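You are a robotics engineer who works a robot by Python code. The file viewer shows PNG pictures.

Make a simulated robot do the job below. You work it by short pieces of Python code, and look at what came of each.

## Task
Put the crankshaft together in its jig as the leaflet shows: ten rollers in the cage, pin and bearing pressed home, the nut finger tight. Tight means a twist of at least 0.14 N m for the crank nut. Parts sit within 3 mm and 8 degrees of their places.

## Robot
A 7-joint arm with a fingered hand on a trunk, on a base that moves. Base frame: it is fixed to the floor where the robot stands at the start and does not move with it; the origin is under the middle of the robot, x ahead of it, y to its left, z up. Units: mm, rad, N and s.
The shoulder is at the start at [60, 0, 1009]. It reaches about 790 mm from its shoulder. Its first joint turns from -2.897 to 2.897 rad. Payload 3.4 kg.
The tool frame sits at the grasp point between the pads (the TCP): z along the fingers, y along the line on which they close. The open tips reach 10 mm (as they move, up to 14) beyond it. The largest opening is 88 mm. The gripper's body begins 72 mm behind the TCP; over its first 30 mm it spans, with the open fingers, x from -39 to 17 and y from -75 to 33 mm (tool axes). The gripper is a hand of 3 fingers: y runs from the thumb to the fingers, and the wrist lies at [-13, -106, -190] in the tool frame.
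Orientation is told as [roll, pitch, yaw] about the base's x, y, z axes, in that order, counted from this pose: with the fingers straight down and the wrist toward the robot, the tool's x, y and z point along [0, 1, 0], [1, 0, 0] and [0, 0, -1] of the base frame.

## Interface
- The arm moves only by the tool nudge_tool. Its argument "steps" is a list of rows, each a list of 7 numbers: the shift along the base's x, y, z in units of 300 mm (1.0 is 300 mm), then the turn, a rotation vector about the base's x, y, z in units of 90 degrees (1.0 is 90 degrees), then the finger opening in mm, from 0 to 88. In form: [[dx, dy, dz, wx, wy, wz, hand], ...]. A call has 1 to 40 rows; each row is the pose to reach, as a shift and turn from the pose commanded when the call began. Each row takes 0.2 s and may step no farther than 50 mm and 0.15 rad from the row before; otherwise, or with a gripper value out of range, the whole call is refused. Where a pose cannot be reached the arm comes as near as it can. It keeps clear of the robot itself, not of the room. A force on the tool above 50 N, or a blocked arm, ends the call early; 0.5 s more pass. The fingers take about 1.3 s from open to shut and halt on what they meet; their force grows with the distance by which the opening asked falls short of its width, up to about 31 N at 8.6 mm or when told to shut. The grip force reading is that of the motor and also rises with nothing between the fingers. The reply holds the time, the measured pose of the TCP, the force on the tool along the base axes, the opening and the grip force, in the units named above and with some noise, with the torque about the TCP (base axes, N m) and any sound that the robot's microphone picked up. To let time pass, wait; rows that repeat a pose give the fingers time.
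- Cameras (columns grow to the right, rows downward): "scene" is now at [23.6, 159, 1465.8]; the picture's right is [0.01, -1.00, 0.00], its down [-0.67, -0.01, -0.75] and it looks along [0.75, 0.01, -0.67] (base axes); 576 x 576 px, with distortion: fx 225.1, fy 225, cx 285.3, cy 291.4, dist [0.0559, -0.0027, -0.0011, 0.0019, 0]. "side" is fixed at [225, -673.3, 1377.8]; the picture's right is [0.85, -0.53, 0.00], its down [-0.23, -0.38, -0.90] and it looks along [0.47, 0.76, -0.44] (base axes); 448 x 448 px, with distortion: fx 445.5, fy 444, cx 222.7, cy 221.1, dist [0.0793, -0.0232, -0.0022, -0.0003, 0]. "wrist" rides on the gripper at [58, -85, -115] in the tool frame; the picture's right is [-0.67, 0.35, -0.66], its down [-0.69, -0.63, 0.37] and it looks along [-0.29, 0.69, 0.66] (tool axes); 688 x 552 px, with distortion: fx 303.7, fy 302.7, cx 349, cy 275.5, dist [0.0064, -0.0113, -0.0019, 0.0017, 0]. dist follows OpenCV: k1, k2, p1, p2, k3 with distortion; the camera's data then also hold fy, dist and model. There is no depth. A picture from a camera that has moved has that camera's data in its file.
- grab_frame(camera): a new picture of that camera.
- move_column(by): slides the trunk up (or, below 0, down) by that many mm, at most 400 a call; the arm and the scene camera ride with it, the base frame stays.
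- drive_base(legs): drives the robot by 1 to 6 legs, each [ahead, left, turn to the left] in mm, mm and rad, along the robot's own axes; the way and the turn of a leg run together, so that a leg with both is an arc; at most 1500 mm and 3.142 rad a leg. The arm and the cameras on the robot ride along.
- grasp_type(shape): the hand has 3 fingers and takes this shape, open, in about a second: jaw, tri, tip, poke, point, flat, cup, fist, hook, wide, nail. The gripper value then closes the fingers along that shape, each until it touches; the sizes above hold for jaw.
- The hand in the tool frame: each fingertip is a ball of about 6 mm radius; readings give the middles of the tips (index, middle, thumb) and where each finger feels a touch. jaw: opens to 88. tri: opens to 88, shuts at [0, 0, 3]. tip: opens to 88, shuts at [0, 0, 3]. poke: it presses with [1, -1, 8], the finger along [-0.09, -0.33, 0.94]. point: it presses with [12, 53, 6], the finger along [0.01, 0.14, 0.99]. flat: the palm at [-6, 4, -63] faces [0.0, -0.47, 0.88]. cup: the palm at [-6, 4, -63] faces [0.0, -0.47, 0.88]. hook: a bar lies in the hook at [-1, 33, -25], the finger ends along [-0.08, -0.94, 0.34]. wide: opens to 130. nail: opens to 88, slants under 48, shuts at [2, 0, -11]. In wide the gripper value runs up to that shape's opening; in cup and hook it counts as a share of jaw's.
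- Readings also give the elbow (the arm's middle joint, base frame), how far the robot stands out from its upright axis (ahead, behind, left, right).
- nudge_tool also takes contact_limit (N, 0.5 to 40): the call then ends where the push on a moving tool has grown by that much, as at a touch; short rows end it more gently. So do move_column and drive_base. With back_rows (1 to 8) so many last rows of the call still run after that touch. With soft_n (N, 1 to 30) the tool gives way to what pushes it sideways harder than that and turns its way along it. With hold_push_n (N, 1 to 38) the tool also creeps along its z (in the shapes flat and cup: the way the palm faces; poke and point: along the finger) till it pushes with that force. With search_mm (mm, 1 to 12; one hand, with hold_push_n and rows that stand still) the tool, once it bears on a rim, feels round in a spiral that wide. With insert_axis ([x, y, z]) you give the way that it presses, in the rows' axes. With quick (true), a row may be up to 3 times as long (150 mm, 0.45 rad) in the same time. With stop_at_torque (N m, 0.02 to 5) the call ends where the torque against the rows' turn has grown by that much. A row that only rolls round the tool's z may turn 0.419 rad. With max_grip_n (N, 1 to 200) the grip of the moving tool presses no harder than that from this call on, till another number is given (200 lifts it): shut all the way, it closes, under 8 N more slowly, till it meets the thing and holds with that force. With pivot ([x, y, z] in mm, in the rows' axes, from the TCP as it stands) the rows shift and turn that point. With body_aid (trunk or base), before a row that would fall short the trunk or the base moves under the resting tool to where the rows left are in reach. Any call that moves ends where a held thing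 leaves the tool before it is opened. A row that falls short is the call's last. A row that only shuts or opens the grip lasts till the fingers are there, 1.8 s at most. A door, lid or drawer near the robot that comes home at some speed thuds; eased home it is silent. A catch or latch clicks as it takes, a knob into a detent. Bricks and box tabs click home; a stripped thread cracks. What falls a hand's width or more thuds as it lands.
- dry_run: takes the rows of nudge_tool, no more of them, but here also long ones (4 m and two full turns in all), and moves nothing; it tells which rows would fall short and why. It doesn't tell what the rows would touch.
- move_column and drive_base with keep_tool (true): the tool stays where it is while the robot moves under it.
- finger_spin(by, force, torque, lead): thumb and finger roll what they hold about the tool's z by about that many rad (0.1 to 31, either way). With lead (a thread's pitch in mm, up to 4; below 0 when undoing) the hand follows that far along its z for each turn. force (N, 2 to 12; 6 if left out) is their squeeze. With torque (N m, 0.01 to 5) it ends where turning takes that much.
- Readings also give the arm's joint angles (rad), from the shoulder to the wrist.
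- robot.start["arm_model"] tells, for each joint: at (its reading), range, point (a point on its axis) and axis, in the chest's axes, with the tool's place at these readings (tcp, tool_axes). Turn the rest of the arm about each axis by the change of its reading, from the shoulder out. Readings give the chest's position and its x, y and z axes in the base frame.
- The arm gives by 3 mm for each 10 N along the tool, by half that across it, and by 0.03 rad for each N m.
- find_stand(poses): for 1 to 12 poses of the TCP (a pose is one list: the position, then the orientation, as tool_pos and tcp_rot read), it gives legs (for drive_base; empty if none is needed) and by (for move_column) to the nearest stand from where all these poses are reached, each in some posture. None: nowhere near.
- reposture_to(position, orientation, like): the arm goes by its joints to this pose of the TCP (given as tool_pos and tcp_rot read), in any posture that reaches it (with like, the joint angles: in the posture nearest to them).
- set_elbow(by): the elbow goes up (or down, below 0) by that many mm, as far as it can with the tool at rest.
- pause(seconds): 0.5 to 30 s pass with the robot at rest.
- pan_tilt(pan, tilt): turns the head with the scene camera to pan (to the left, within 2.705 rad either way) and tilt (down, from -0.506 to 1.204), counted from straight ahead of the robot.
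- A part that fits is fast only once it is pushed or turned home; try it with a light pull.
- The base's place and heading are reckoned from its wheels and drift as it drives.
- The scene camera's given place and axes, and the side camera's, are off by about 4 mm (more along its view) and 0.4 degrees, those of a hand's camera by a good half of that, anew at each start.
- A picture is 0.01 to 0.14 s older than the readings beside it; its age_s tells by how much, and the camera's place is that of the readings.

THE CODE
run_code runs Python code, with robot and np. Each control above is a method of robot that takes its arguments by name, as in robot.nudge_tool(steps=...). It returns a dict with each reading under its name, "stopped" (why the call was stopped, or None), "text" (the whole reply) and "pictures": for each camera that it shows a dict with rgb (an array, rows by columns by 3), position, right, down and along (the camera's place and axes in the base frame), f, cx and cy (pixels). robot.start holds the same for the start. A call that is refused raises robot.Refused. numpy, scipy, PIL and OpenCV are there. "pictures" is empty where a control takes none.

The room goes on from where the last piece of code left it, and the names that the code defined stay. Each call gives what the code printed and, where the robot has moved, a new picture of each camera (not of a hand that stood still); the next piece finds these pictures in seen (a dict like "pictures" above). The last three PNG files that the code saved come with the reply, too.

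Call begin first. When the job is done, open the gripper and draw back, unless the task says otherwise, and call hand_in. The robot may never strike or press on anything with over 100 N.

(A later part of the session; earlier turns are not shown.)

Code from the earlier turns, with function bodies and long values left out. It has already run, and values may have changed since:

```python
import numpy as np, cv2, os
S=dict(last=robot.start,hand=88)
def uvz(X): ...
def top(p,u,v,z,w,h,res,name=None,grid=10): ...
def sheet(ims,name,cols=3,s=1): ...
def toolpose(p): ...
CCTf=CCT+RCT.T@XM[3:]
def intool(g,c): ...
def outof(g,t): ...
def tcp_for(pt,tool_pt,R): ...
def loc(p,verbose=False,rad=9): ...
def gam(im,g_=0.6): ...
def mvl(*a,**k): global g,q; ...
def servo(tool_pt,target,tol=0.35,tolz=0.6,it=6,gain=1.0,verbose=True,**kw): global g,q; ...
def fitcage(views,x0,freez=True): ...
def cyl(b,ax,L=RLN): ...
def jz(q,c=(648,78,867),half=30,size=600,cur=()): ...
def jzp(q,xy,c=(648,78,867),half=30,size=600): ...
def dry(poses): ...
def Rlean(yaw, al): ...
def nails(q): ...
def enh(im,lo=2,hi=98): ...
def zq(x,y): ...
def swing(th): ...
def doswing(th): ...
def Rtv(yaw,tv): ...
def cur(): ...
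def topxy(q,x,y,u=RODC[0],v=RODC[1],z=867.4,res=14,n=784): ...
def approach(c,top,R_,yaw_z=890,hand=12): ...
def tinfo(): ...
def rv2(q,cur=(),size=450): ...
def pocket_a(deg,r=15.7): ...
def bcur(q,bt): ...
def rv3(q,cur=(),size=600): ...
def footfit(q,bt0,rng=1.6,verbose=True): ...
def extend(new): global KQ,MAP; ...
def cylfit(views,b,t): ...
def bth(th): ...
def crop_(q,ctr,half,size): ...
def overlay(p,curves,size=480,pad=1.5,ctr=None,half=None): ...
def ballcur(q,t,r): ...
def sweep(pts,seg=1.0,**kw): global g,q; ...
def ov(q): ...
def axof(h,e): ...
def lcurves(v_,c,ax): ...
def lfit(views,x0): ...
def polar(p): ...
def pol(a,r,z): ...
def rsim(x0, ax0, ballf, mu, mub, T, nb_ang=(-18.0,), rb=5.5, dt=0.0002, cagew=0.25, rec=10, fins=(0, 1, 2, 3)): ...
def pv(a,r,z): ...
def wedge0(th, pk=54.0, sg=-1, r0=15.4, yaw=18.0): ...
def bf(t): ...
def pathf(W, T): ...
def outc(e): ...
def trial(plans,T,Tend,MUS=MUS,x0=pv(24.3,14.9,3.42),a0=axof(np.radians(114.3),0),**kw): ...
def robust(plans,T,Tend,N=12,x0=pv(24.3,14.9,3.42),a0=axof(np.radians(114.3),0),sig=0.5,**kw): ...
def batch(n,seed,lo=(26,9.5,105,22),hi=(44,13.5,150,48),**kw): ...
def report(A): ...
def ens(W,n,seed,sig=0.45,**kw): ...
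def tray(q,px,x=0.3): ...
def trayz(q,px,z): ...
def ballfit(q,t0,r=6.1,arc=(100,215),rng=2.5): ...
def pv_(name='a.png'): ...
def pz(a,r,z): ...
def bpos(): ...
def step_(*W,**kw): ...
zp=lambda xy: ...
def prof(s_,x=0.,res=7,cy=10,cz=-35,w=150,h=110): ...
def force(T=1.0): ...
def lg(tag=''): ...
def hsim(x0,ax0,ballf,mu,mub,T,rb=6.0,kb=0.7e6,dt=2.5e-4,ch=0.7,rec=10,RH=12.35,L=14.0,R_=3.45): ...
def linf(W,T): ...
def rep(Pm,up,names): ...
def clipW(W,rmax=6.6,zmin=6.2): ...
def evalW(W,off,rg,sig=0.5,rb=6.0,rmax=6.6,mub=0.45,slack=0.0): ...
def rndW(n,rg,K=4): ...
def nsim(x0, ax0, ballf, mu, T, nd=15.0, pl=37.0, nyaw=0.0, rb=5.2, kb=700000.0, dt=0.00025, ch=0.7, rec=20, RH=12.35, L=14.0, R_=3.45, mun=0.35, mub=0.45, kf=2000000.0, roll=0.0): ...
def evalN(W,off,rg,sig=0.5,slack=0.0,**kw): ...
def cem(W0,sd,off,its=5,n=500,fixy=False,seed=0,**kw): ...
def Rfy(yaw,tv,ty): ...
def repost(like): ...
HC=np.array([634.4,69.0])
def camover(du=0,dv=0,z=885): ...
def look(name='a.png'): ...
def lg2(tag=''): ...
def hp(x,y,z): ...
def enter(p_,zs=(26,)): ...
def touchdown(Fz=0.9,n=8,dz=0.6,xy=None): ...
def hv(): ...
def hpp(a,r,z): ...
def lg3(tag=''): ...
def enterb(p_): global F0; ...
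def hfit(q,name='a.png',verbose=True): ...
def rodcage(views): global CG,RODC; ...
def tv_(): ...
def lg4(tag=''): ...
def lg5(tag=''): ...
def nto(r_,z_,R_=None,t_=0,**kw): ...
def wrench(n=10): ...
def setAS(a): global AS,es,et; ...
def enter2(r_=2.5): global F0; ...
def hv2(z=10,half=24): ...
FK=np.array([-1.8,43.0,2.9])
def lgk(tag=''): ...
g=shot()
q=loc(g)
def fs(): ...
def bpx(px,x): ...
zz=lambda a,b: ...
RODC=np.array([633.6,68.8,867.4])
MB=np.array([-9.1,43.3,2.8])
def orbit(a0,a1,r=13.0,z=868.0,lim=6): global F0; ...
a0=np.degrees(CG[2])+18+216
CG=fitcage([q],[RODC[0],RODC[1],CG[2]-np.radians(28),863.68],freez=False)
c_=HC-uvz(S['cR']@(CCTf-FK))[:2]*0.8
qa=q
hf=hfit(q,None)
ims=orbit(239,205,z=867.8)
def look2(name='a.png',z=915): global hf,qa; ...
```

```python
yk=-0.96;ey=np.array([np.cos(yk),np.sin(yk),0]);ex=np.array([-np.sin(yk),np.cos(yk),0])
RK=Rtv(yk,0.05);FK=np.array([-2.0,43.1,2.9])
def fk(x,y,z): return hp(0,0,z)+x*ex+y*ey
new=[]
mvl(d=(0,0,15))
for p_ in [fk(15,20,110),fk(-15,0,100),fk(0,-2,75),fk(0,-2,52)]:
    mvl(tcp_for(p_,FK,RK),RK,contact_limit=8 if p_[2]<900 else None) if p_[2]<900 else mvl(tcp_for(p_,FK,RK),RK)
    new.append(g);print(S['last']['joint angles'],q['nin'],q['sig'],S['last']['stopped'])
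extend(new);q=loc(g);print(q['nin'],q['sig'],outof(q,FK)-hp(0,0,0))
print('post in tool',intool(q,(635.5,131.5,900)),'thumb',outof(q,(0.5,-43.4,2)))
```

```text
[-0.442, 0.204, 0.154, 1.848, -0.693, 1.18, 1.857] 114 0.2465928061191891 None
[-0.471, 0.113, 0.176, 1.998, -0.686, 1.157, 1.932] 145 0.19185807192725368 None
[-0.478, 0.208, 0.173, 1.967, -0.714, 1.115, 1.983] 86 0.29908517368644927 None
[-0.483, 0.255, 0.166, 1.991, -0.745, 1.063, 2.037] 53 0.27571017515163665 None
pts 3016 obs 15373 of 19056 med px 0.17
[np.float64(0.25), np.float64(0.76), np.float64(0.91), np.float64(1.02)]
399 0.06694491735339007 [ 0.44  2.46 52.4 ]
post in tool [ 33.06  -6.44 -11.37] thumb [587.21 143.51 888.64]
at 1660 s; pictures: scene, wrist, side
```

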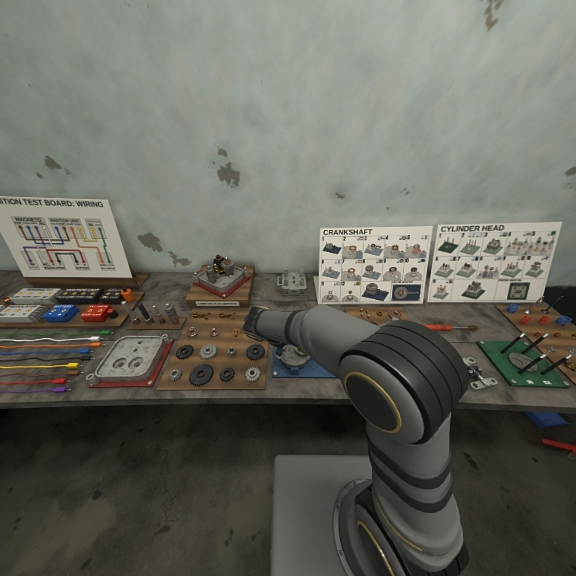

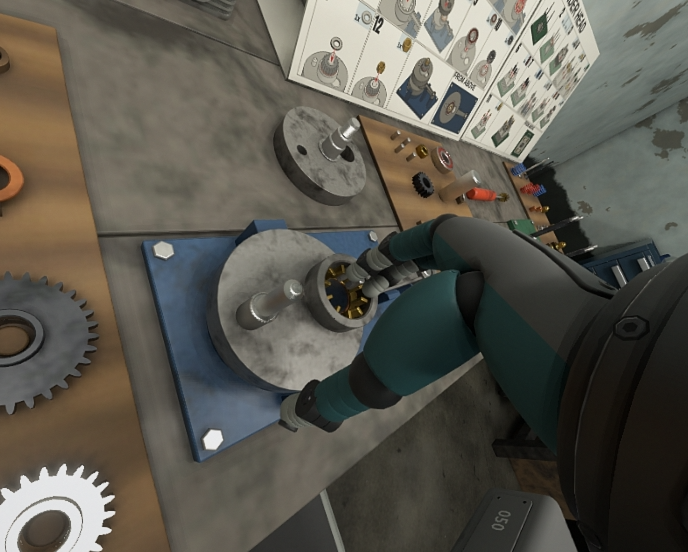

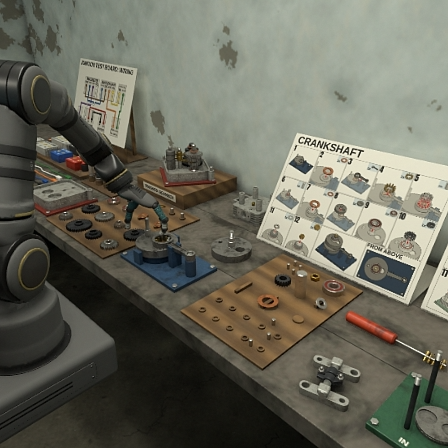

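```python
mvl(d=fk(0,-2,42)-outof(q,FK));servo(FK,fk(0,-2,42),tol=0.4,tolz=1.5,verbose=False)
F0=force(1.5);lgk();ims=[]
def fstep(x,y,z,pic=False,fmax=7):
    mvl(d=fk(x,y,z)-outof(q,FK),step=1.5,hold=4);lgk()
    if pic: ims.append(jz(q,c=hp(0,0,30),half=60,size=500))
    return np.linalg.norm(fs()-F0)<fmax and not S['last']['stopped']
for z in (37,34,31,28,25,22,19,16):
    if not fstep(0,-2,z,pic=z in (34,28,22,16)): break
ims.append(jz(q,c=hp(0,0,30),half=60,size=500));sheet(ims[-4:],'a.png',cols=2)
```

```text
fork x -0.2 y -1.7 z 42.1 | Fx 0.0 Fy 0.0 Fz 0.0 [ 5.9 42.8  3.1] [-9.  42.9  4. ] None 
 fork x -0.0 y -2.2 z 37.5 | Fx -0.5 Fy -0.1 Fz 0.1 [ 5.9 42.8  3.1] [-9.  42.9  4. ] None 
 fork x -0.1 y -1.7 z 33.3 | Fx 0.1 Fy -0.0 Fz 0.0 [ 5.9 42.8  3.1] [-9.  42.9  4. ] None 
 fork x 0.1 y -2.5 z 30.9 | Fx -0.0 Fy -0.2 Fz 0.6 [ 5.9 42.8  3.1] [-9.  42.9  4. ] None 
 fork x 0.0 y -1.1 z 28.9 | Fx 0.3 Fy -0.5 Fz 1.5 [ 5.9 42.8  3.1] [-9.  42.9  4. ] None 
 fork x -0.2 y -2.0 z 25.7 | Fx 0.1 Fy -0.3 Fz 1.6 [ 5.9 42.8  3.1] [-9.  42.9  4. ] None 
 fork x 0.6 y -2.6 z 22.5 | Fx 0.4 Fy -0.9 Fz 3.2 [ 4.7 42.9  4.1] [-8.7 42.7  3.4] [[10.2, 43.3, -8.3], [-12.8, 53.0, -7.4], None] 
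 fork x 0.6 y -3.1 z 19.3 | Fx 1.0 Fy -3.1 Fz 4.4 [ 5.5 43.   2.5] [-8.8 41.9  3.4] [[10.5, 43.5, -10.4], [-12.8, 52.9, -10.9], None] 
 fork x 0.8 y -3.1 z 17.0 | Fx 1.6 Fy -4.8 Fz 7.1 [ 5.1 41.9  2.5] [-8.8 42.   2.6] [[10.4, 43.2, -11.6], [-13.0, 52.7, -14.2], None]
at 1680 s; pictures: scene, wrist, side, a.png
```

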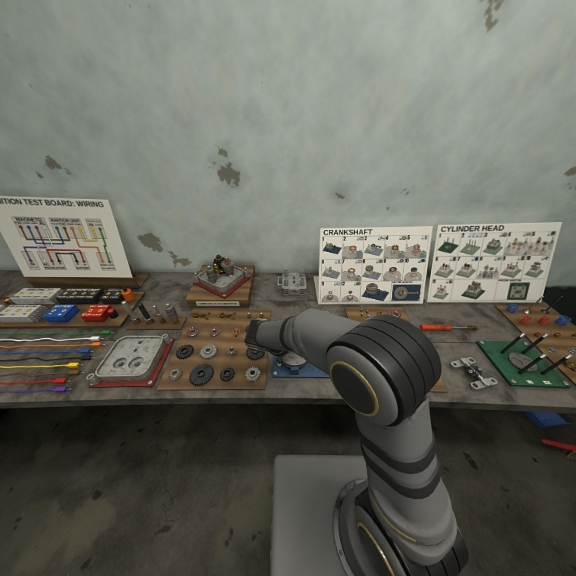

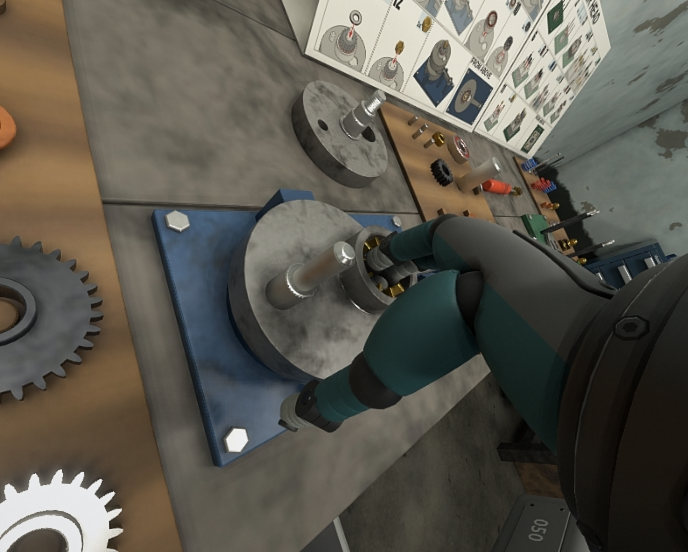

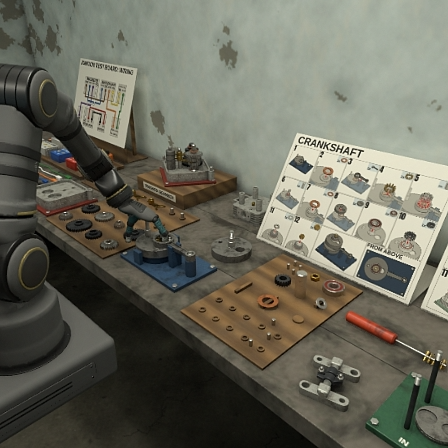

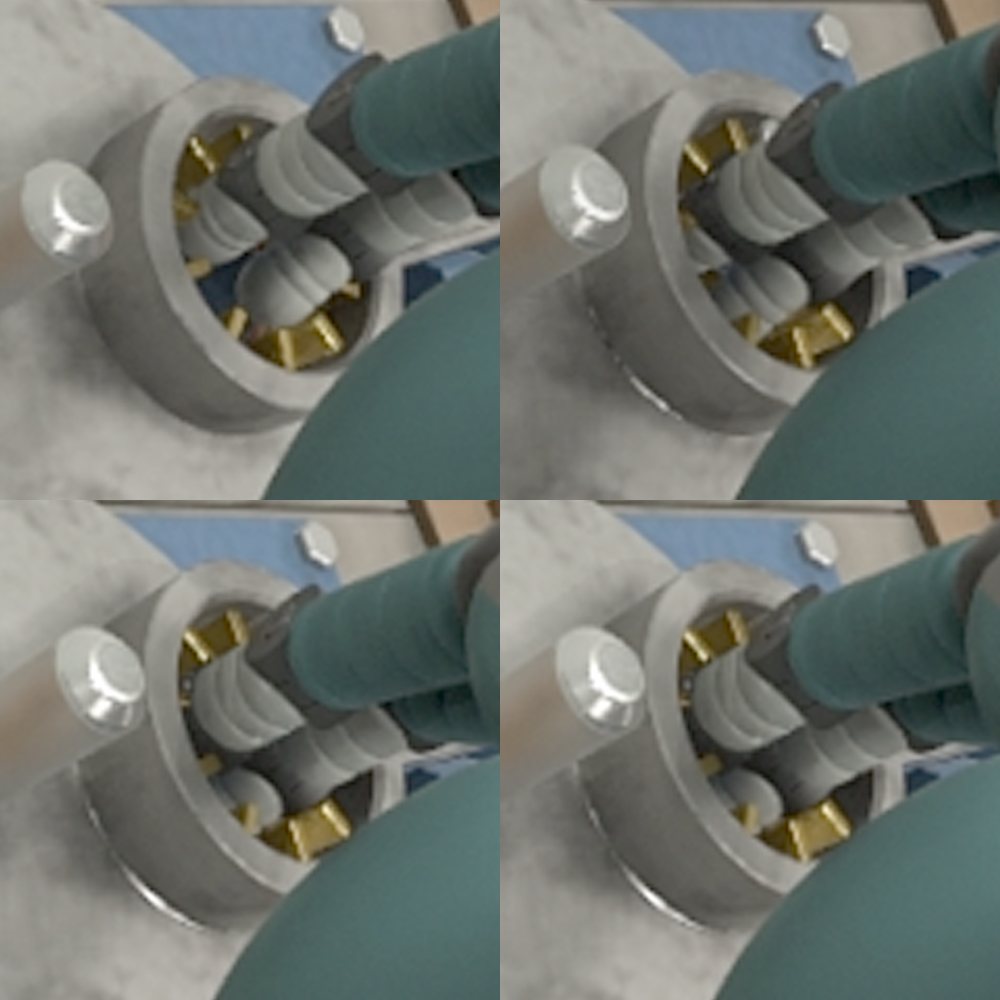

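```python
ims=[]
for (x,y,z) in [(0.8,-4.5,17),(0.8,-6,17)]:
    fstep(x,y,z,pic=True)
sheet(ims,'a.png',cols=2)
```

```text
fork x 0.9 y -3.3 z 17.1 | Fx 1.0 Fy -4.1 Fz 6.4 [ 4.7 43.2  2.5] [-9.  42.7  3.5] [[10.2, 42.8, -12.0], [-13.1, 52.5, -13.0], None] 
 fork x 0.4 y -4.2 z 16.7 | Fx 2.3 Fy -0.1 Fz 6.0 [ 4.8 45.5  2.9] [-8.8 42.7  4.1] [[9.1, 41.2, -14.2], [-12.4, 52.8, -14.2], None]
at 1683 s; pictures: scene, wrist, side, a.png
```

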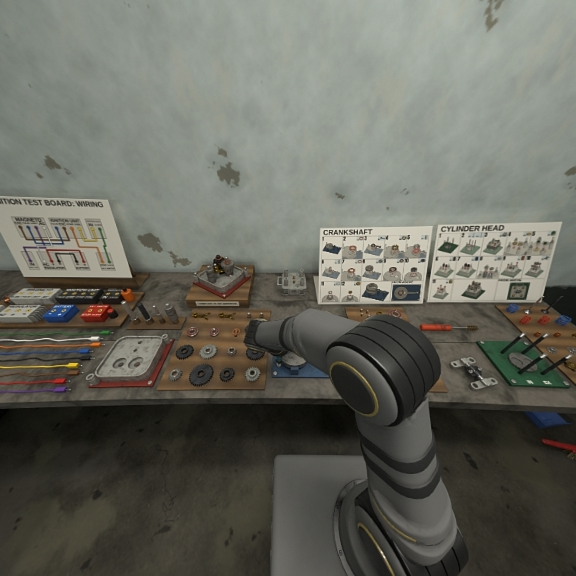

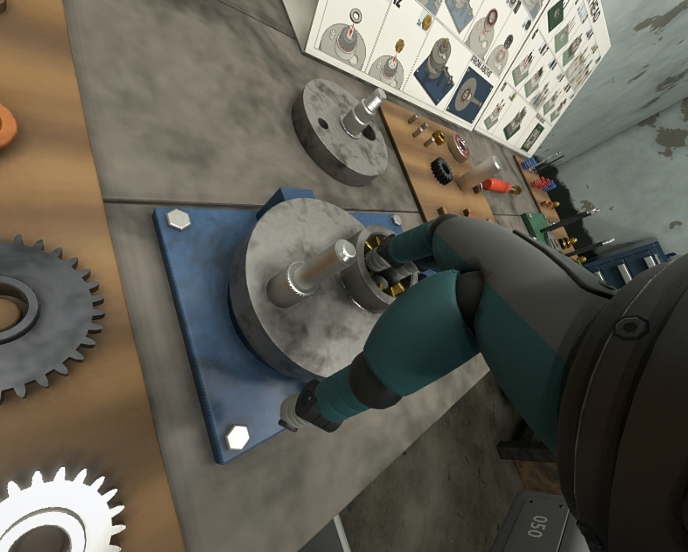

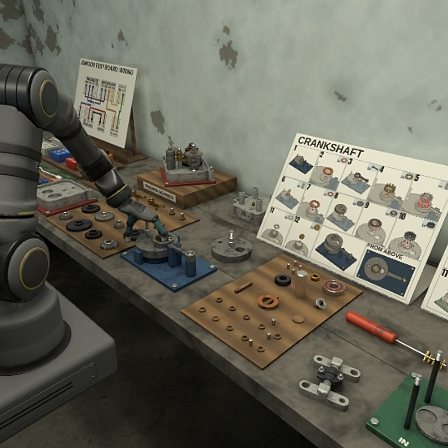

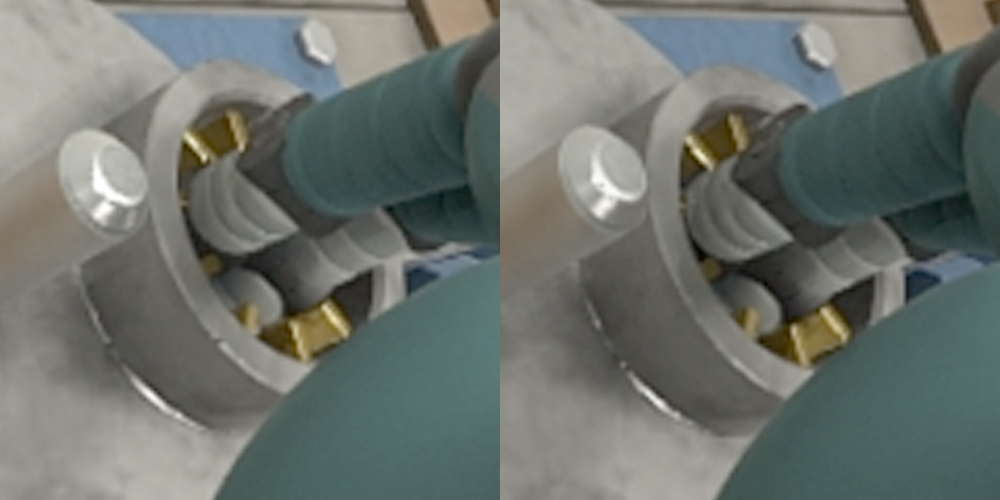

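```python
ims=[]
for i,(x,y,z) in enumerate([(0.5,-2,16.5),(0.5,-5,15.5),(0.5,-2,14.5),(0.5,-5,13.5),(0.5,-3.5,12.5)]):
    if not fstep(x,y,z,pic=i in (0,2,3,4),fmax=13): break
ims.append(jz(q,c=hp(0,0,30),half=60,size=500));sheet(ims[-4:],'a.png',cols=2)
```

```text
fork x 0.5 y -3.6 z 16.4 | Fx 3.3 Fy -2.0 Fz 7.9 [ 5.  42.1  2.9] [-9.4 41.6  2.8] [[9.5, 41.9, -14.0], [-13.9, 53.0, -14.9], None] 
 fork x 0.5 y -4.1 z 16.0 | Fx 2.8 Fy -0.3 Fz 8.4 [ 4.5 42.7  3.1] [-9.6 42.2  3.4] [[9.4, 42.5, -14.0], [-13.7, 52.9, -15.1], None] 
 fork x 0.6 y -2.9 z 15.8 | Fx 2.7 Fy -3.1 Fz 10.6 [ 4.8 44.   3.5] [-9.2 42.4  4.1] [[9.0, 41.0, -14.4], [-13.7, 52.4, -15.1], None] 
 fork x 0.4 y -4.5 z 14.4 | Fx 4.2 Fy -2.2 Fz 11.9 [ 5.3 44.5  3.1] [-8.8 42.9  3.1] [[9.2, 42.4, -16.2], [-14.2, 54.2, -16.0], None] 
 fork x 0.4 y -3.5 z 12.7 | Fx 4.0 Fy -2.5 Fz 13.8 [ 5.3 41.7  2.8] [-8.5 41.4  4. ] [[8.5, 41.3, -16.4], [-13.1, 53.3, -17.3], None]
at 1691 s; pictures: scene, wrist, side, a.png
```

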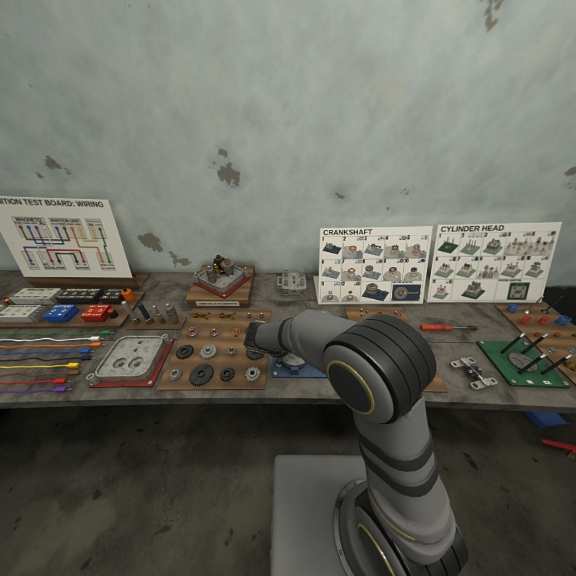

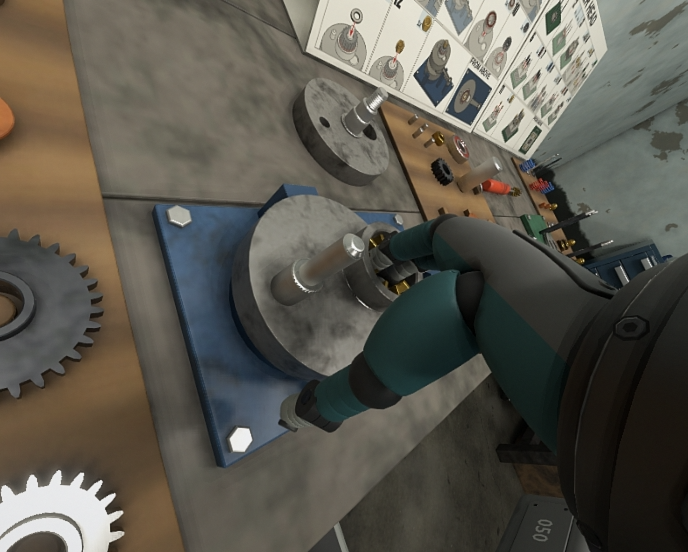

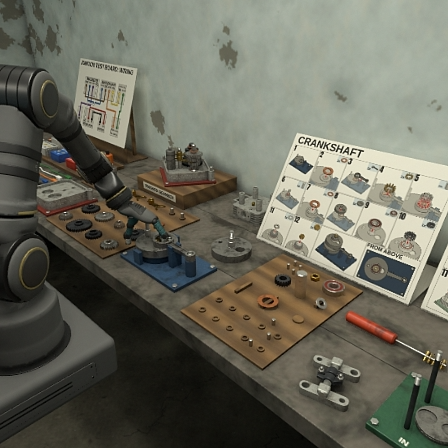

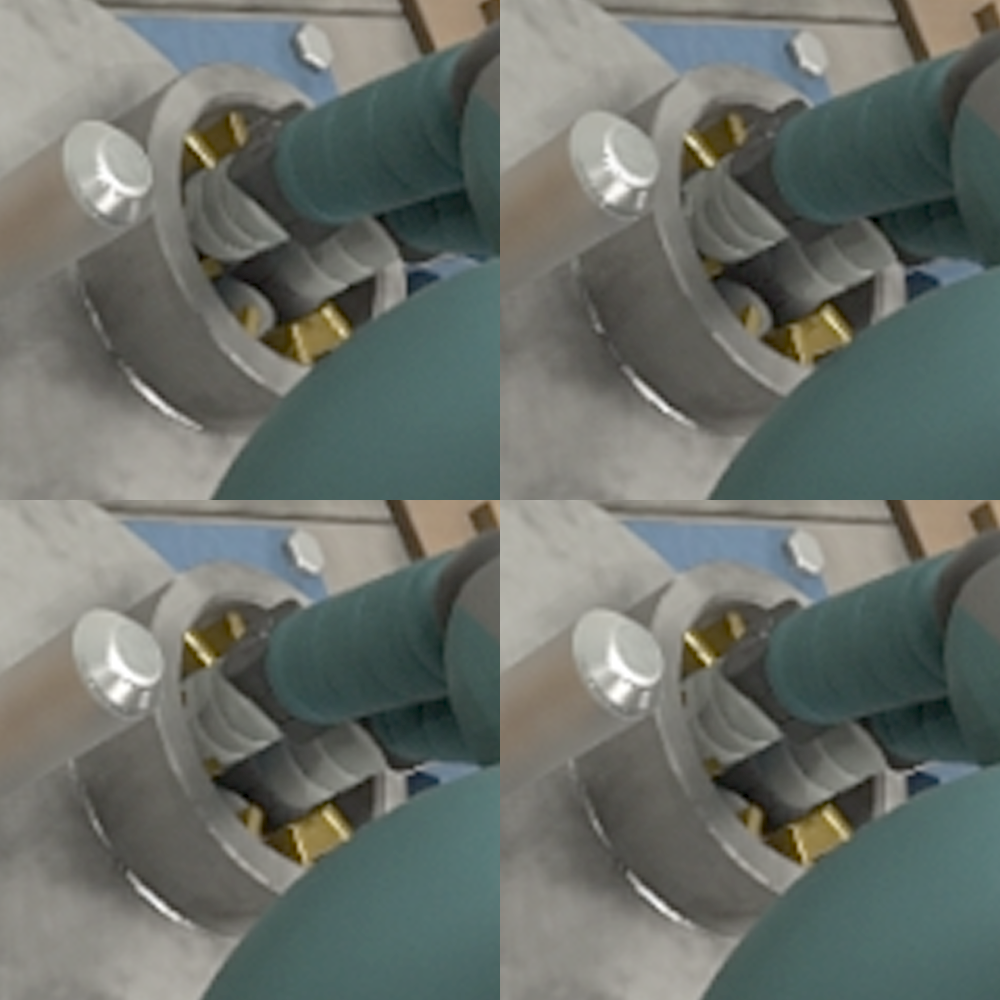

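```python
ims=[]
def cview(): return gam(top(q,RODC[0],RODC[1],863.7,56,56,8,grid=5),0.6)
ims.append(cview())
for i,(x,y,z) in enumerate([(0.5,-3.5,14.5),(0.5,-2,16),(0.5,-5,17),(0.5,-2,18),(0.5,-5,19)]):
    fstep(x,y,z);ims.append(cview())
sheet(ims,'a.png',cols=3)
```

```text
fork x 0.4 y -3.9 z 12.8 | Fx 3.1 Fy -1.4 Fz 9.7 [ 6.  42.6  2.6] [-9.  41.6  3.9] [[8.7, 40.9, -16.9], [-13.1, 52.8, -18.2], None] 
 fork x 0.8 y -3.2 z 13.3 | Fx 2.5 Fy -4.8 Fz 4.1 [ 5.  42.3  3. ] [-10.1  42.    4.1] [[9.0, 40.9, -17.5], [-14.1, 52.5, -18.1], None] 
 fork x 0.5 y -4.6 z 14.4 | Fx 3.2 Fy -2.9 Fz -2.6 [ 5.  42.3  3. ] [-9.1 42.7  4.1] [[8.7, 40.6, -16.5], [-13.8, 52.7, -17.2], None] 
 fork x 1.4 y -3.6 z 17.6 | Fx 3.8 Fy -6.5 Fz -3.5 [ 5.4 42.2  4.2] [-10.4  42.7   3.4] [[8.4, 41.0, -15.8], [-14.0, 52.5, -16.6], None] 
 fork x 0.4 y -4.7 z 19.0 | Fx 5.8 Fy -6.7 Fz -2.6 [ 4.8 41.6  2.8] [-8.6 43.8  3.2] [[8.7, 41.9, -15.9], [-14.5, 53.7, -17.1], None]
at 1701 s; pictures: scene, wrist, side, a.png
```

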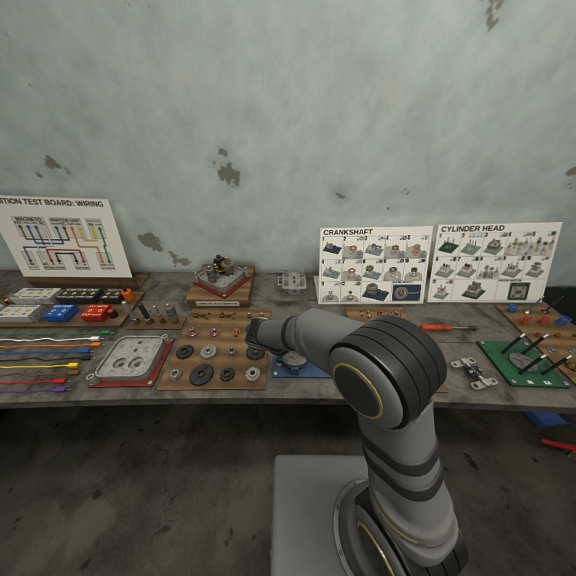

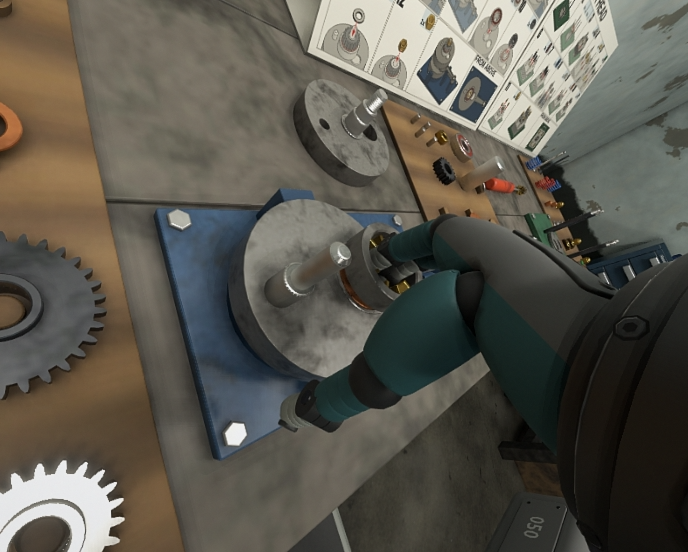

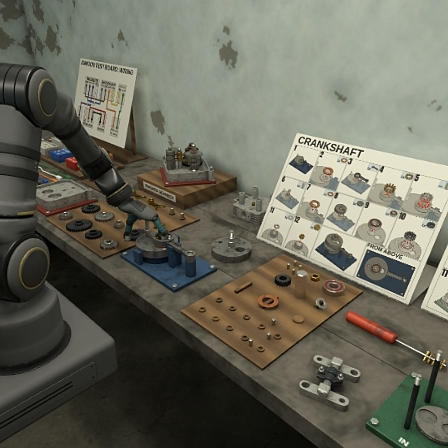

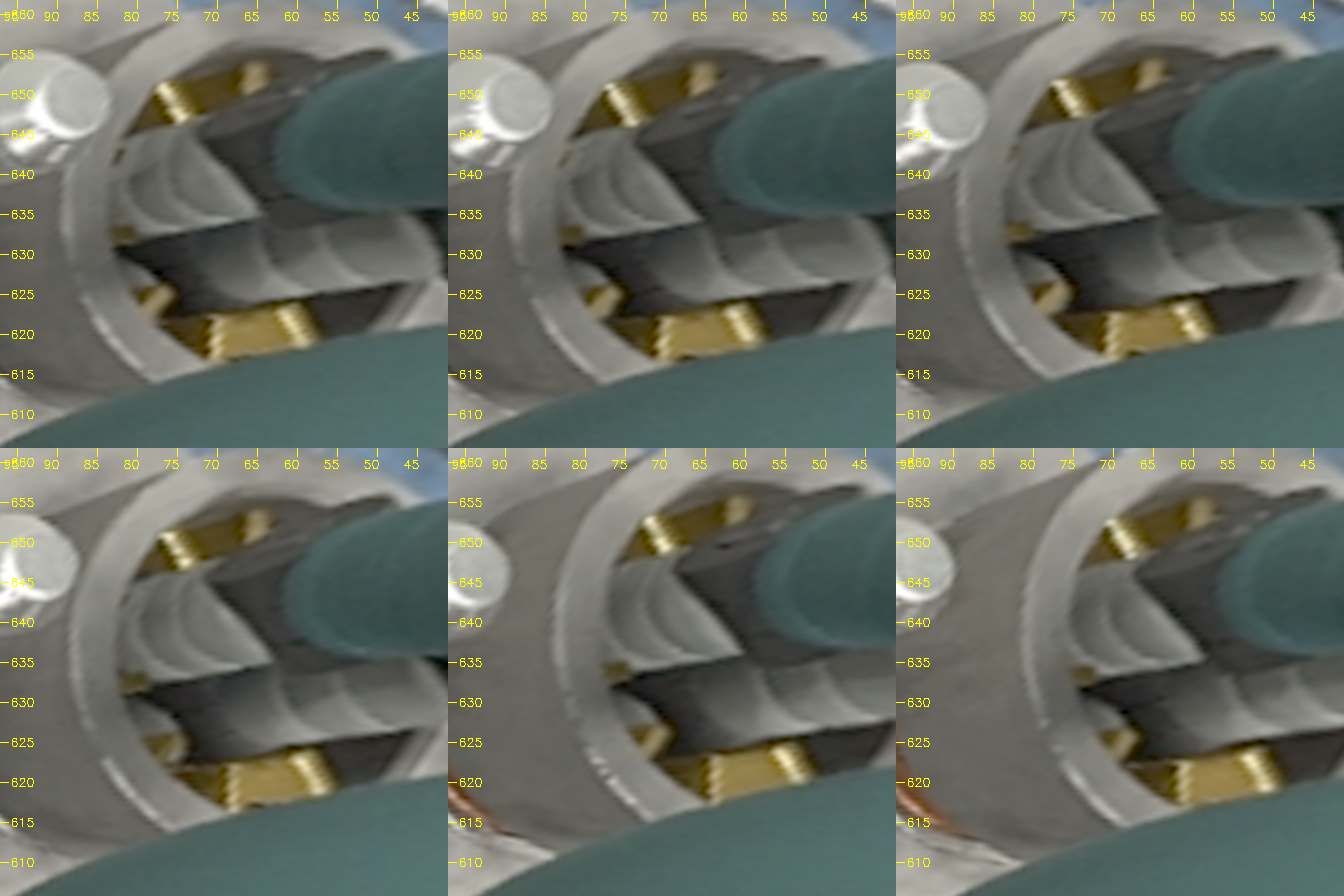

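```python
ims=[]
def cview(): return jz(q,c=hp(0,0,26),half=75,size=450)
for i,(x,y,z) in enumerate([(0.4,-4.5,17),(0.4,-4.5,15),(0.4,-4.2,13.8)]):
    fstep(x,y,z);ims.append(cview())
sheet(ims,'a.png',cols=3)
```

```text
fork x 0.6 y -4.4 z 17.7 | Fx 5.0 Fy -6.3 Fz -1.6 [ 4.8 41.6  2.8] [-8.9 42.8  2.6] [[9.3, 41.5, -16.0], [-14.0, 53.3, -17.3], None] 
 fork x 0.5 y -4.3 z 15.3 | Fx 5.8 Fy -7.2 Fz -1.1 [ 5.  42.3  3.3] [-8.9 42.8  2.6] [[8.9, 43.9, -15.7], [-14.5, 52.5, -17.5], None] 
 fork x 0.2 y -4.6 z 14.5 | Fx 5.9 Fy -5.9 Fz -0.2 [ 5.  42.3  3.3] [-8.9 42.8  2.6] [[9.1, 43.5, -15.4], [-13.7, 53.0, -16.8], None]
at 1705 s; pictures: scene, wrist, side, a.png
```

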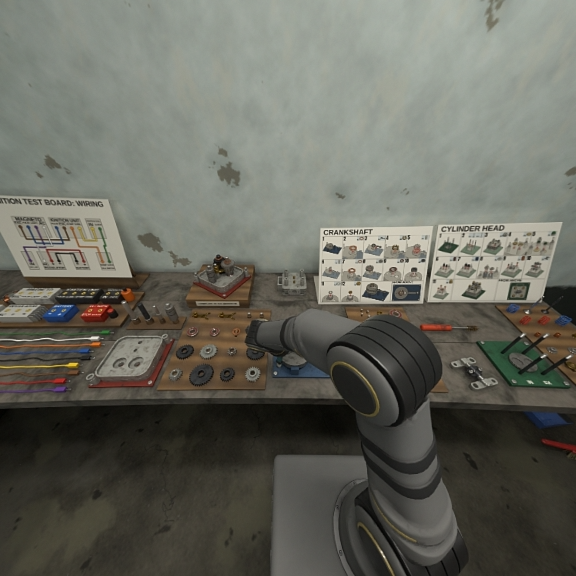

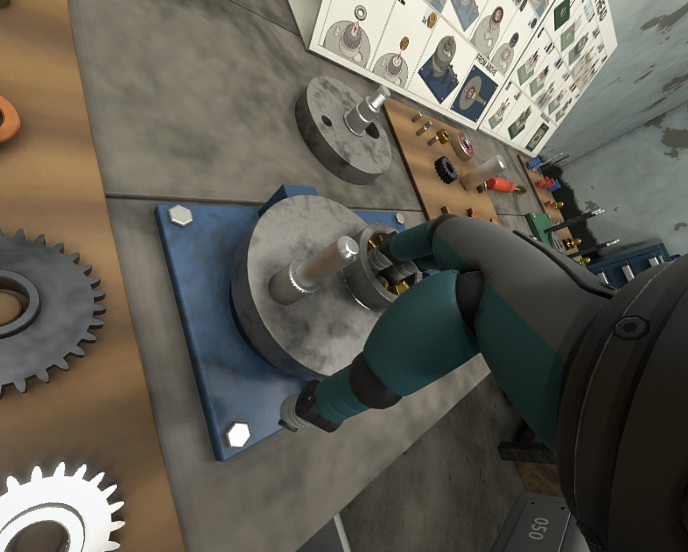

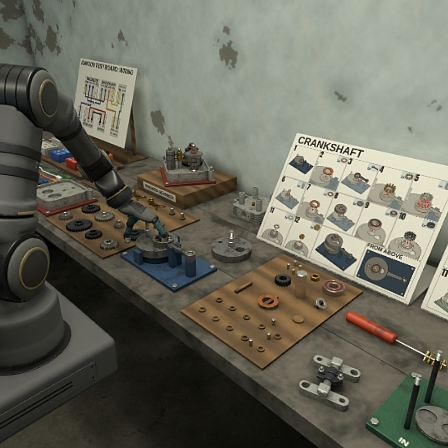

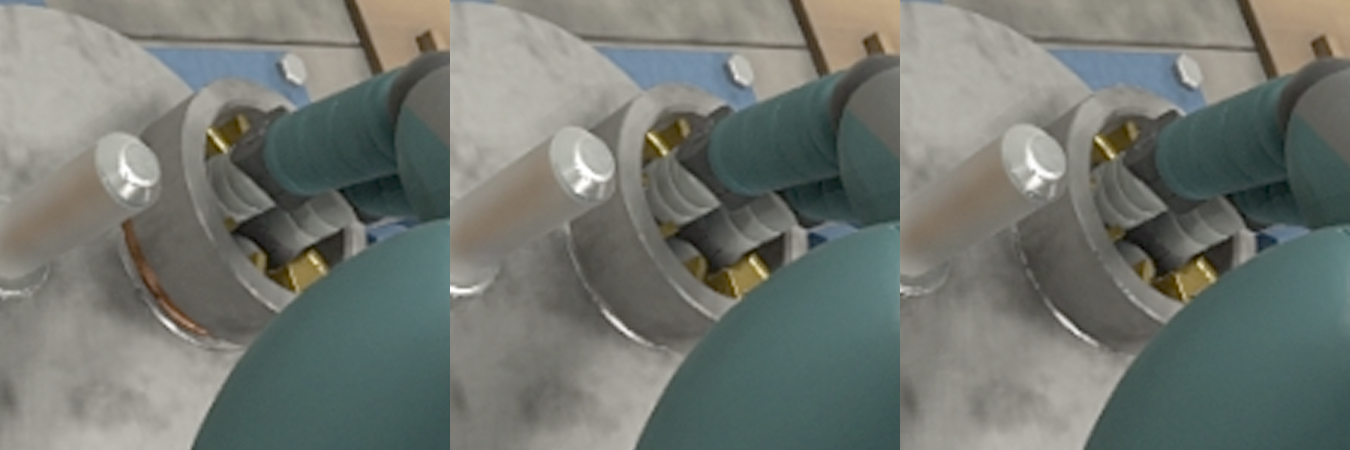

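```python
def dirv(a): return np.array([np.cos(np.radians(a)),np.sin(np.radians(a)),0])
def fd(d,pic=False):
    mvl(d=d,step=1.5,hold=4,w=0.0);lgk();print('      cmd-act',np.round(uvz(S['cp'])-uvz(toolpose(g)[0]),1))
    if pic: ims.append(cview())
ims=[]
fd(1.5*dirv(80),True);fd(1.5*dirv(80),True)
fd(2*dirv(150),True)
sheet(ims,'a.png',cols=3)
```

```text
fork x 0.3 y -4.6 z 14.4 | Fx 5.5 Fy -6.3 Fz -0.3 [ 4.  44.   3.2] [-8.9 42.8  2.6] [[8.8, 41.2, -16.1], [-13.5, 53.2, -18.1], None] 
      cmd-act [1.1 0.1 0.2]
 fork x 0.7 y -4.6 z 14.3 | Fx 3.3 Fy -3.6 Fz -0.7 [ 4.  44.   3.2] [-10.   43.5   4.6] [[8.4, 41.9, -15.4], [-13.4, 54.0, -17.1], None] 
      cmd-act [ 0.   2.3 -0.4]
 fork x 0.0 y -5.8 z 13.6 | Fx 3.2 Fy 0.1 Fz 0.5 [ 4.7 41.8  3.3] [-8.7 44.3  3.2] [[8.9, 42.2, -17.0], [-14.1, 54.4, -18.2], None] 
      cmd-act [-0.5  2.1 -0.3]
at 1709 s; pictures: scene, wrist, side, a.png
```

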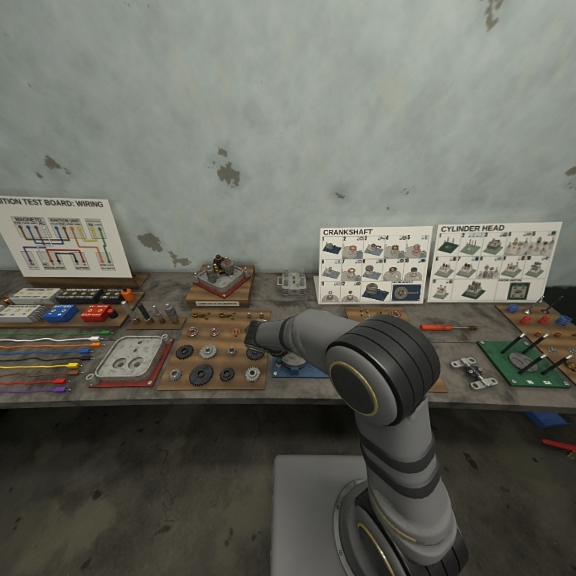

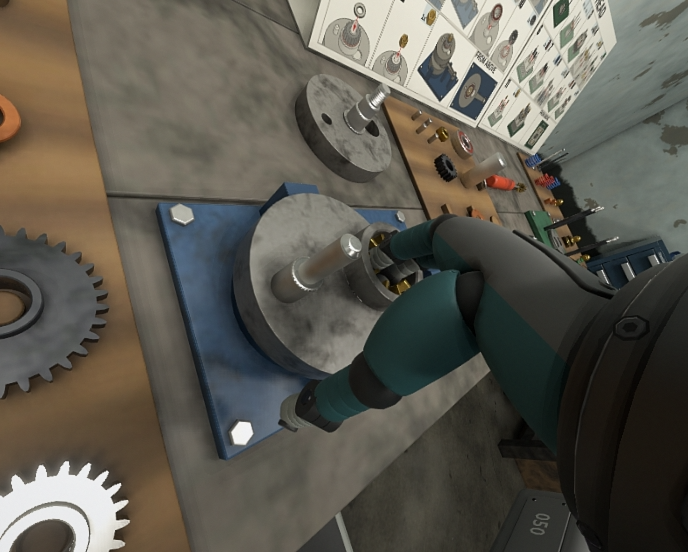

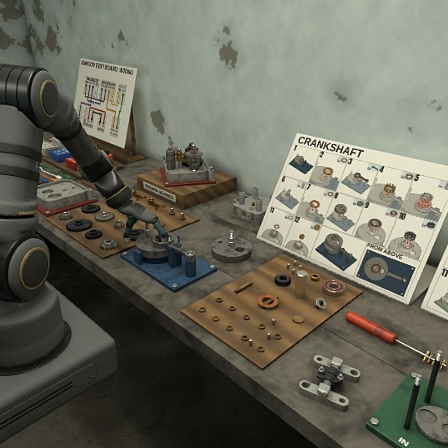

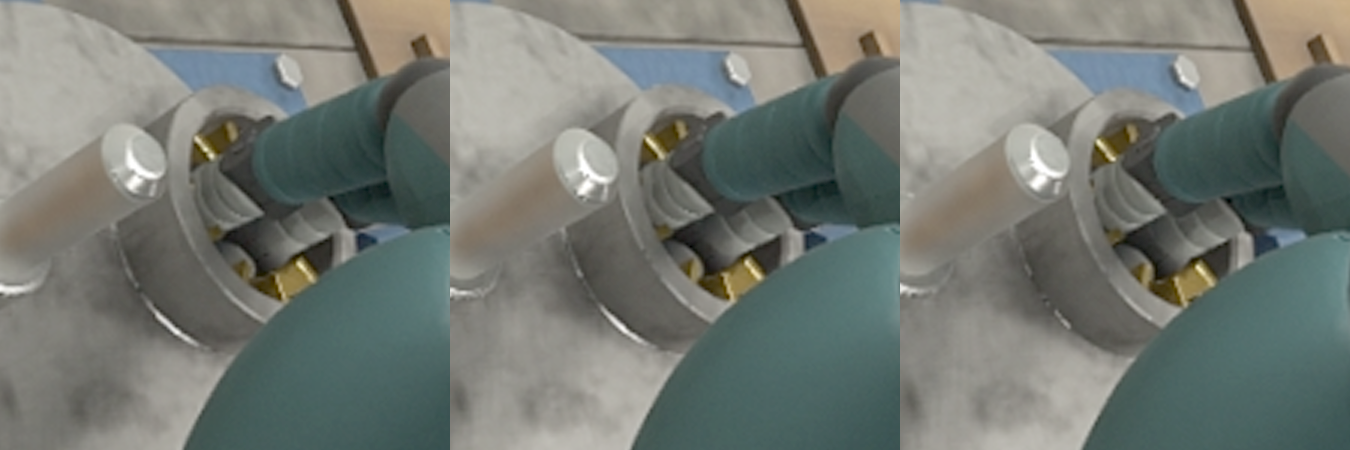

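```python
ims=[]
fd(2*dirv(150)+1*dirv(35),True)
fd(2*dirv(150),True)
fd(2*dirv(150),True)
sheet(ims,'a.png',cols=3)
```

```text
fork x -0.3 y -6.4 z 14.4 | Fx 2.4 Fy 2.9 Fz -0.6 [ 4.7 41.8  3.3] [-8.7 44.3  3.2] [[9.6, 40.9, -17.4], [-14.6, 53.8, -17.6], None] 
      cmd-act [-0.1  2.3 -0.2]
 fork x -0.5 y -7.6 z 14.2 | Fx 3.3 Fy 5.6 Fz 0.5 [ 5.4 43.3  3.2] [-8.7 44.3  3.2] [[8.6, 40.7, -15.7], [-14.3, 54.3, -18.4], None] 
      cmd-act [-1.1  3.  -0.1]
 fork x -0.9 y -8.1 z 14.3 | Fx 5.6 Fy 8.5 Fz 0.7 [ 4.9 44.7  4.3] [-8.7 44.3  3.2] [[8.0, 39.8, -15.3], [-12.1, 44.9, 6.6], None] 
      cmd-act [-3.2  5.1  0.4]
at 1714 s; pictures: scene, wrist, side, a.png
```

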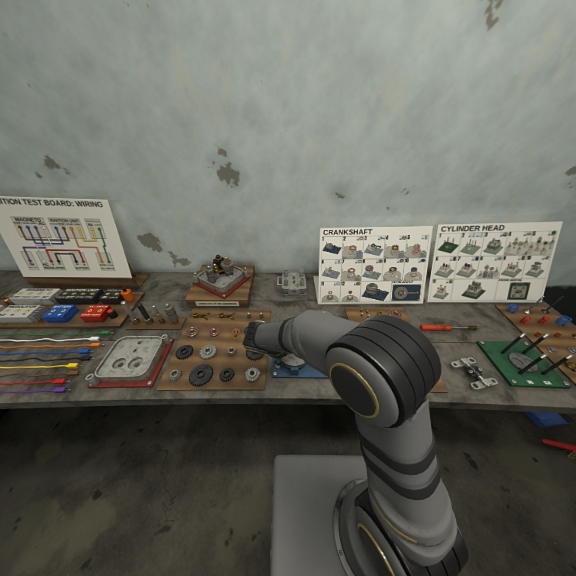

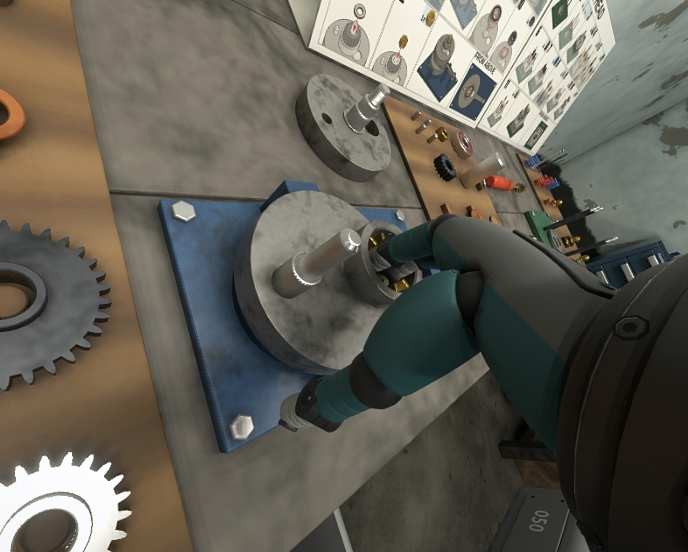

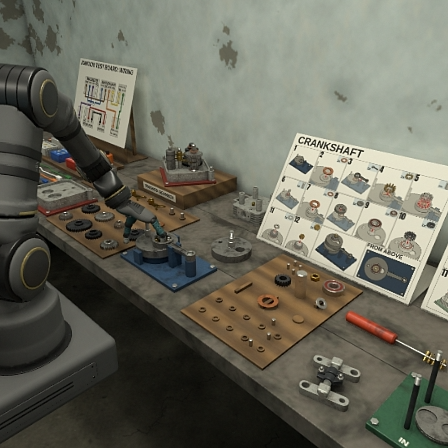

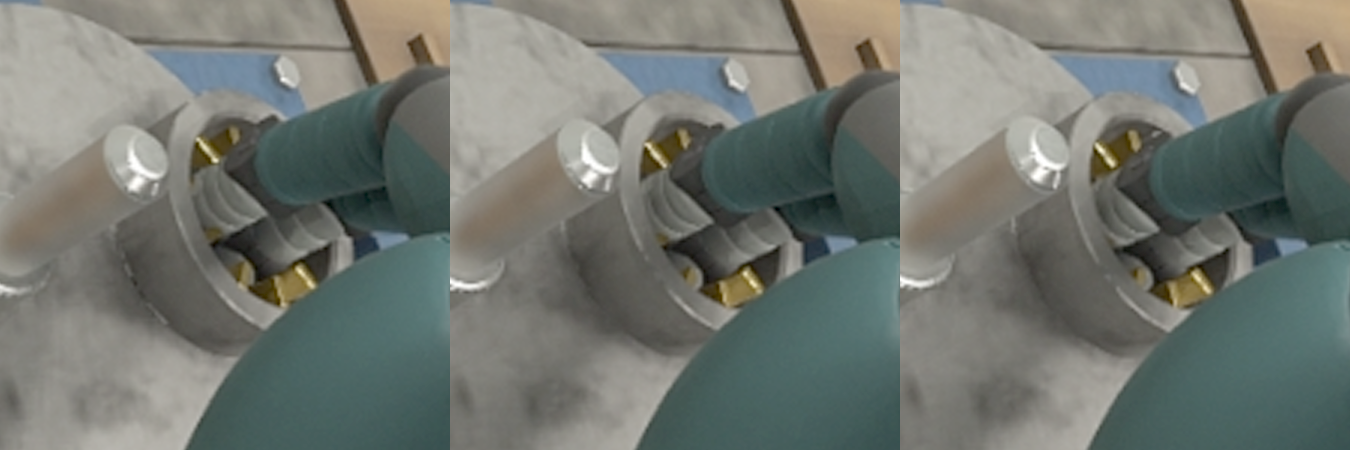

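```python
ims=[]
pd=0.485*ex+0.874*ey;ld=0.874*ex-0.485*ey
def Fpl(): F=fs()-F0;return np.array([F@ld,F@pd,F[2]])
for i in range(7):
    f_=Fpl()
    if f_[1]<-13: break
    fd(2.5*pd+np.clip(0.25*f_[0],-1,1)*ld+np.array([0,0,np.clip(0.3*(f_[2]+0.3),-0.7,0.7)]),True);print('      Fl,Fp,Fz',Fpl())
sheet(ims[-3:],'a.png',cols=3)
```

```text
fork x -0.5 y -6.9 z 14.5 | Fx 4.5 Fy 7.6 Fz -1.0 [ 5.1 42.2  2.7] [-9.2 44.   2.9] [[8.5, 41.8, -16.5], [-12.2, 42.5, 8.5], None] 
      cmd-act [-1.   4.8  0.6]
      Fl,Fp,Fz [ 0.29  8.84 -1.01]
 fork x 1.0 y -5.7 z 14.6 | Fx 2.3 Fy 5.3 Fz 0.1 [ 5.5 43.2  3.8] [-9.8 42.3  3. ] [[8.0, 40.6, -14.6], [-13.4, 41.8, 7.8], None] 
      cmd-act [-1.3  3.2 -0. ]
      Fl,Fp,Fz [-0.59  5.75  0.05]
 fork x 1.2 y -4.3 z 14.8 | Fx -0.6 Fy 0.5 Fz -0.4 [ 5.6 43.6  4.1] [-9.8 40.8  3.7] [[9.0, 40.0, -15.2], [-14.2, 51.4, -16.8], None] 
      cmd-act [-0.3  2.2  0.2]
      Fl,Fp,Fz [-0.81  0.16 -0.36]
 fork x 1.6 y -3.0 z 14.6 | Fx -3.3 Fy -3.4 Fz -0.3 [ 5.1 43.5  3. ] [-10.2  43.5   3.4] [[8.8, 42.9, 1.0], [-10.9, 56.1, -14.3], None] 
      cmd-act [ 1.4  2.4 -0.1]
      Fl,Fp,Fz [-1.19 -4.58 -0.27]
 fork x 1.7 y -2.1 z 14.7 | Fx -4.4 Fy -7.0 Fz 0.6 [ 5.5 42.6  3.6] [-9.1 42.1  3.1] [[9.5, 42.7, -14.5], [-10.1, 55.5, -14.7], None] 
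      cmd-act [2.7 1.4 0.6]
      Fl,Fp,Fz [-0.47 -8.27  0.62]
 fork x 2.2 y -2.2 z 14.5 | Fx -6.3 Fy -12.3 Fz 1.0 [ 5.3 42.6  2.6] [-11.   42.9   3.7] [[10.1, 45.6, -11.8], [-10.4, 56.3, -15.0], None] 
      cmd-act [4.2 0.7 0. ]
      Fl,Fp,Fz [  0.46 -13.75   0.96]
at 1724 s; pictures: scene, wrist, side, a.png
```

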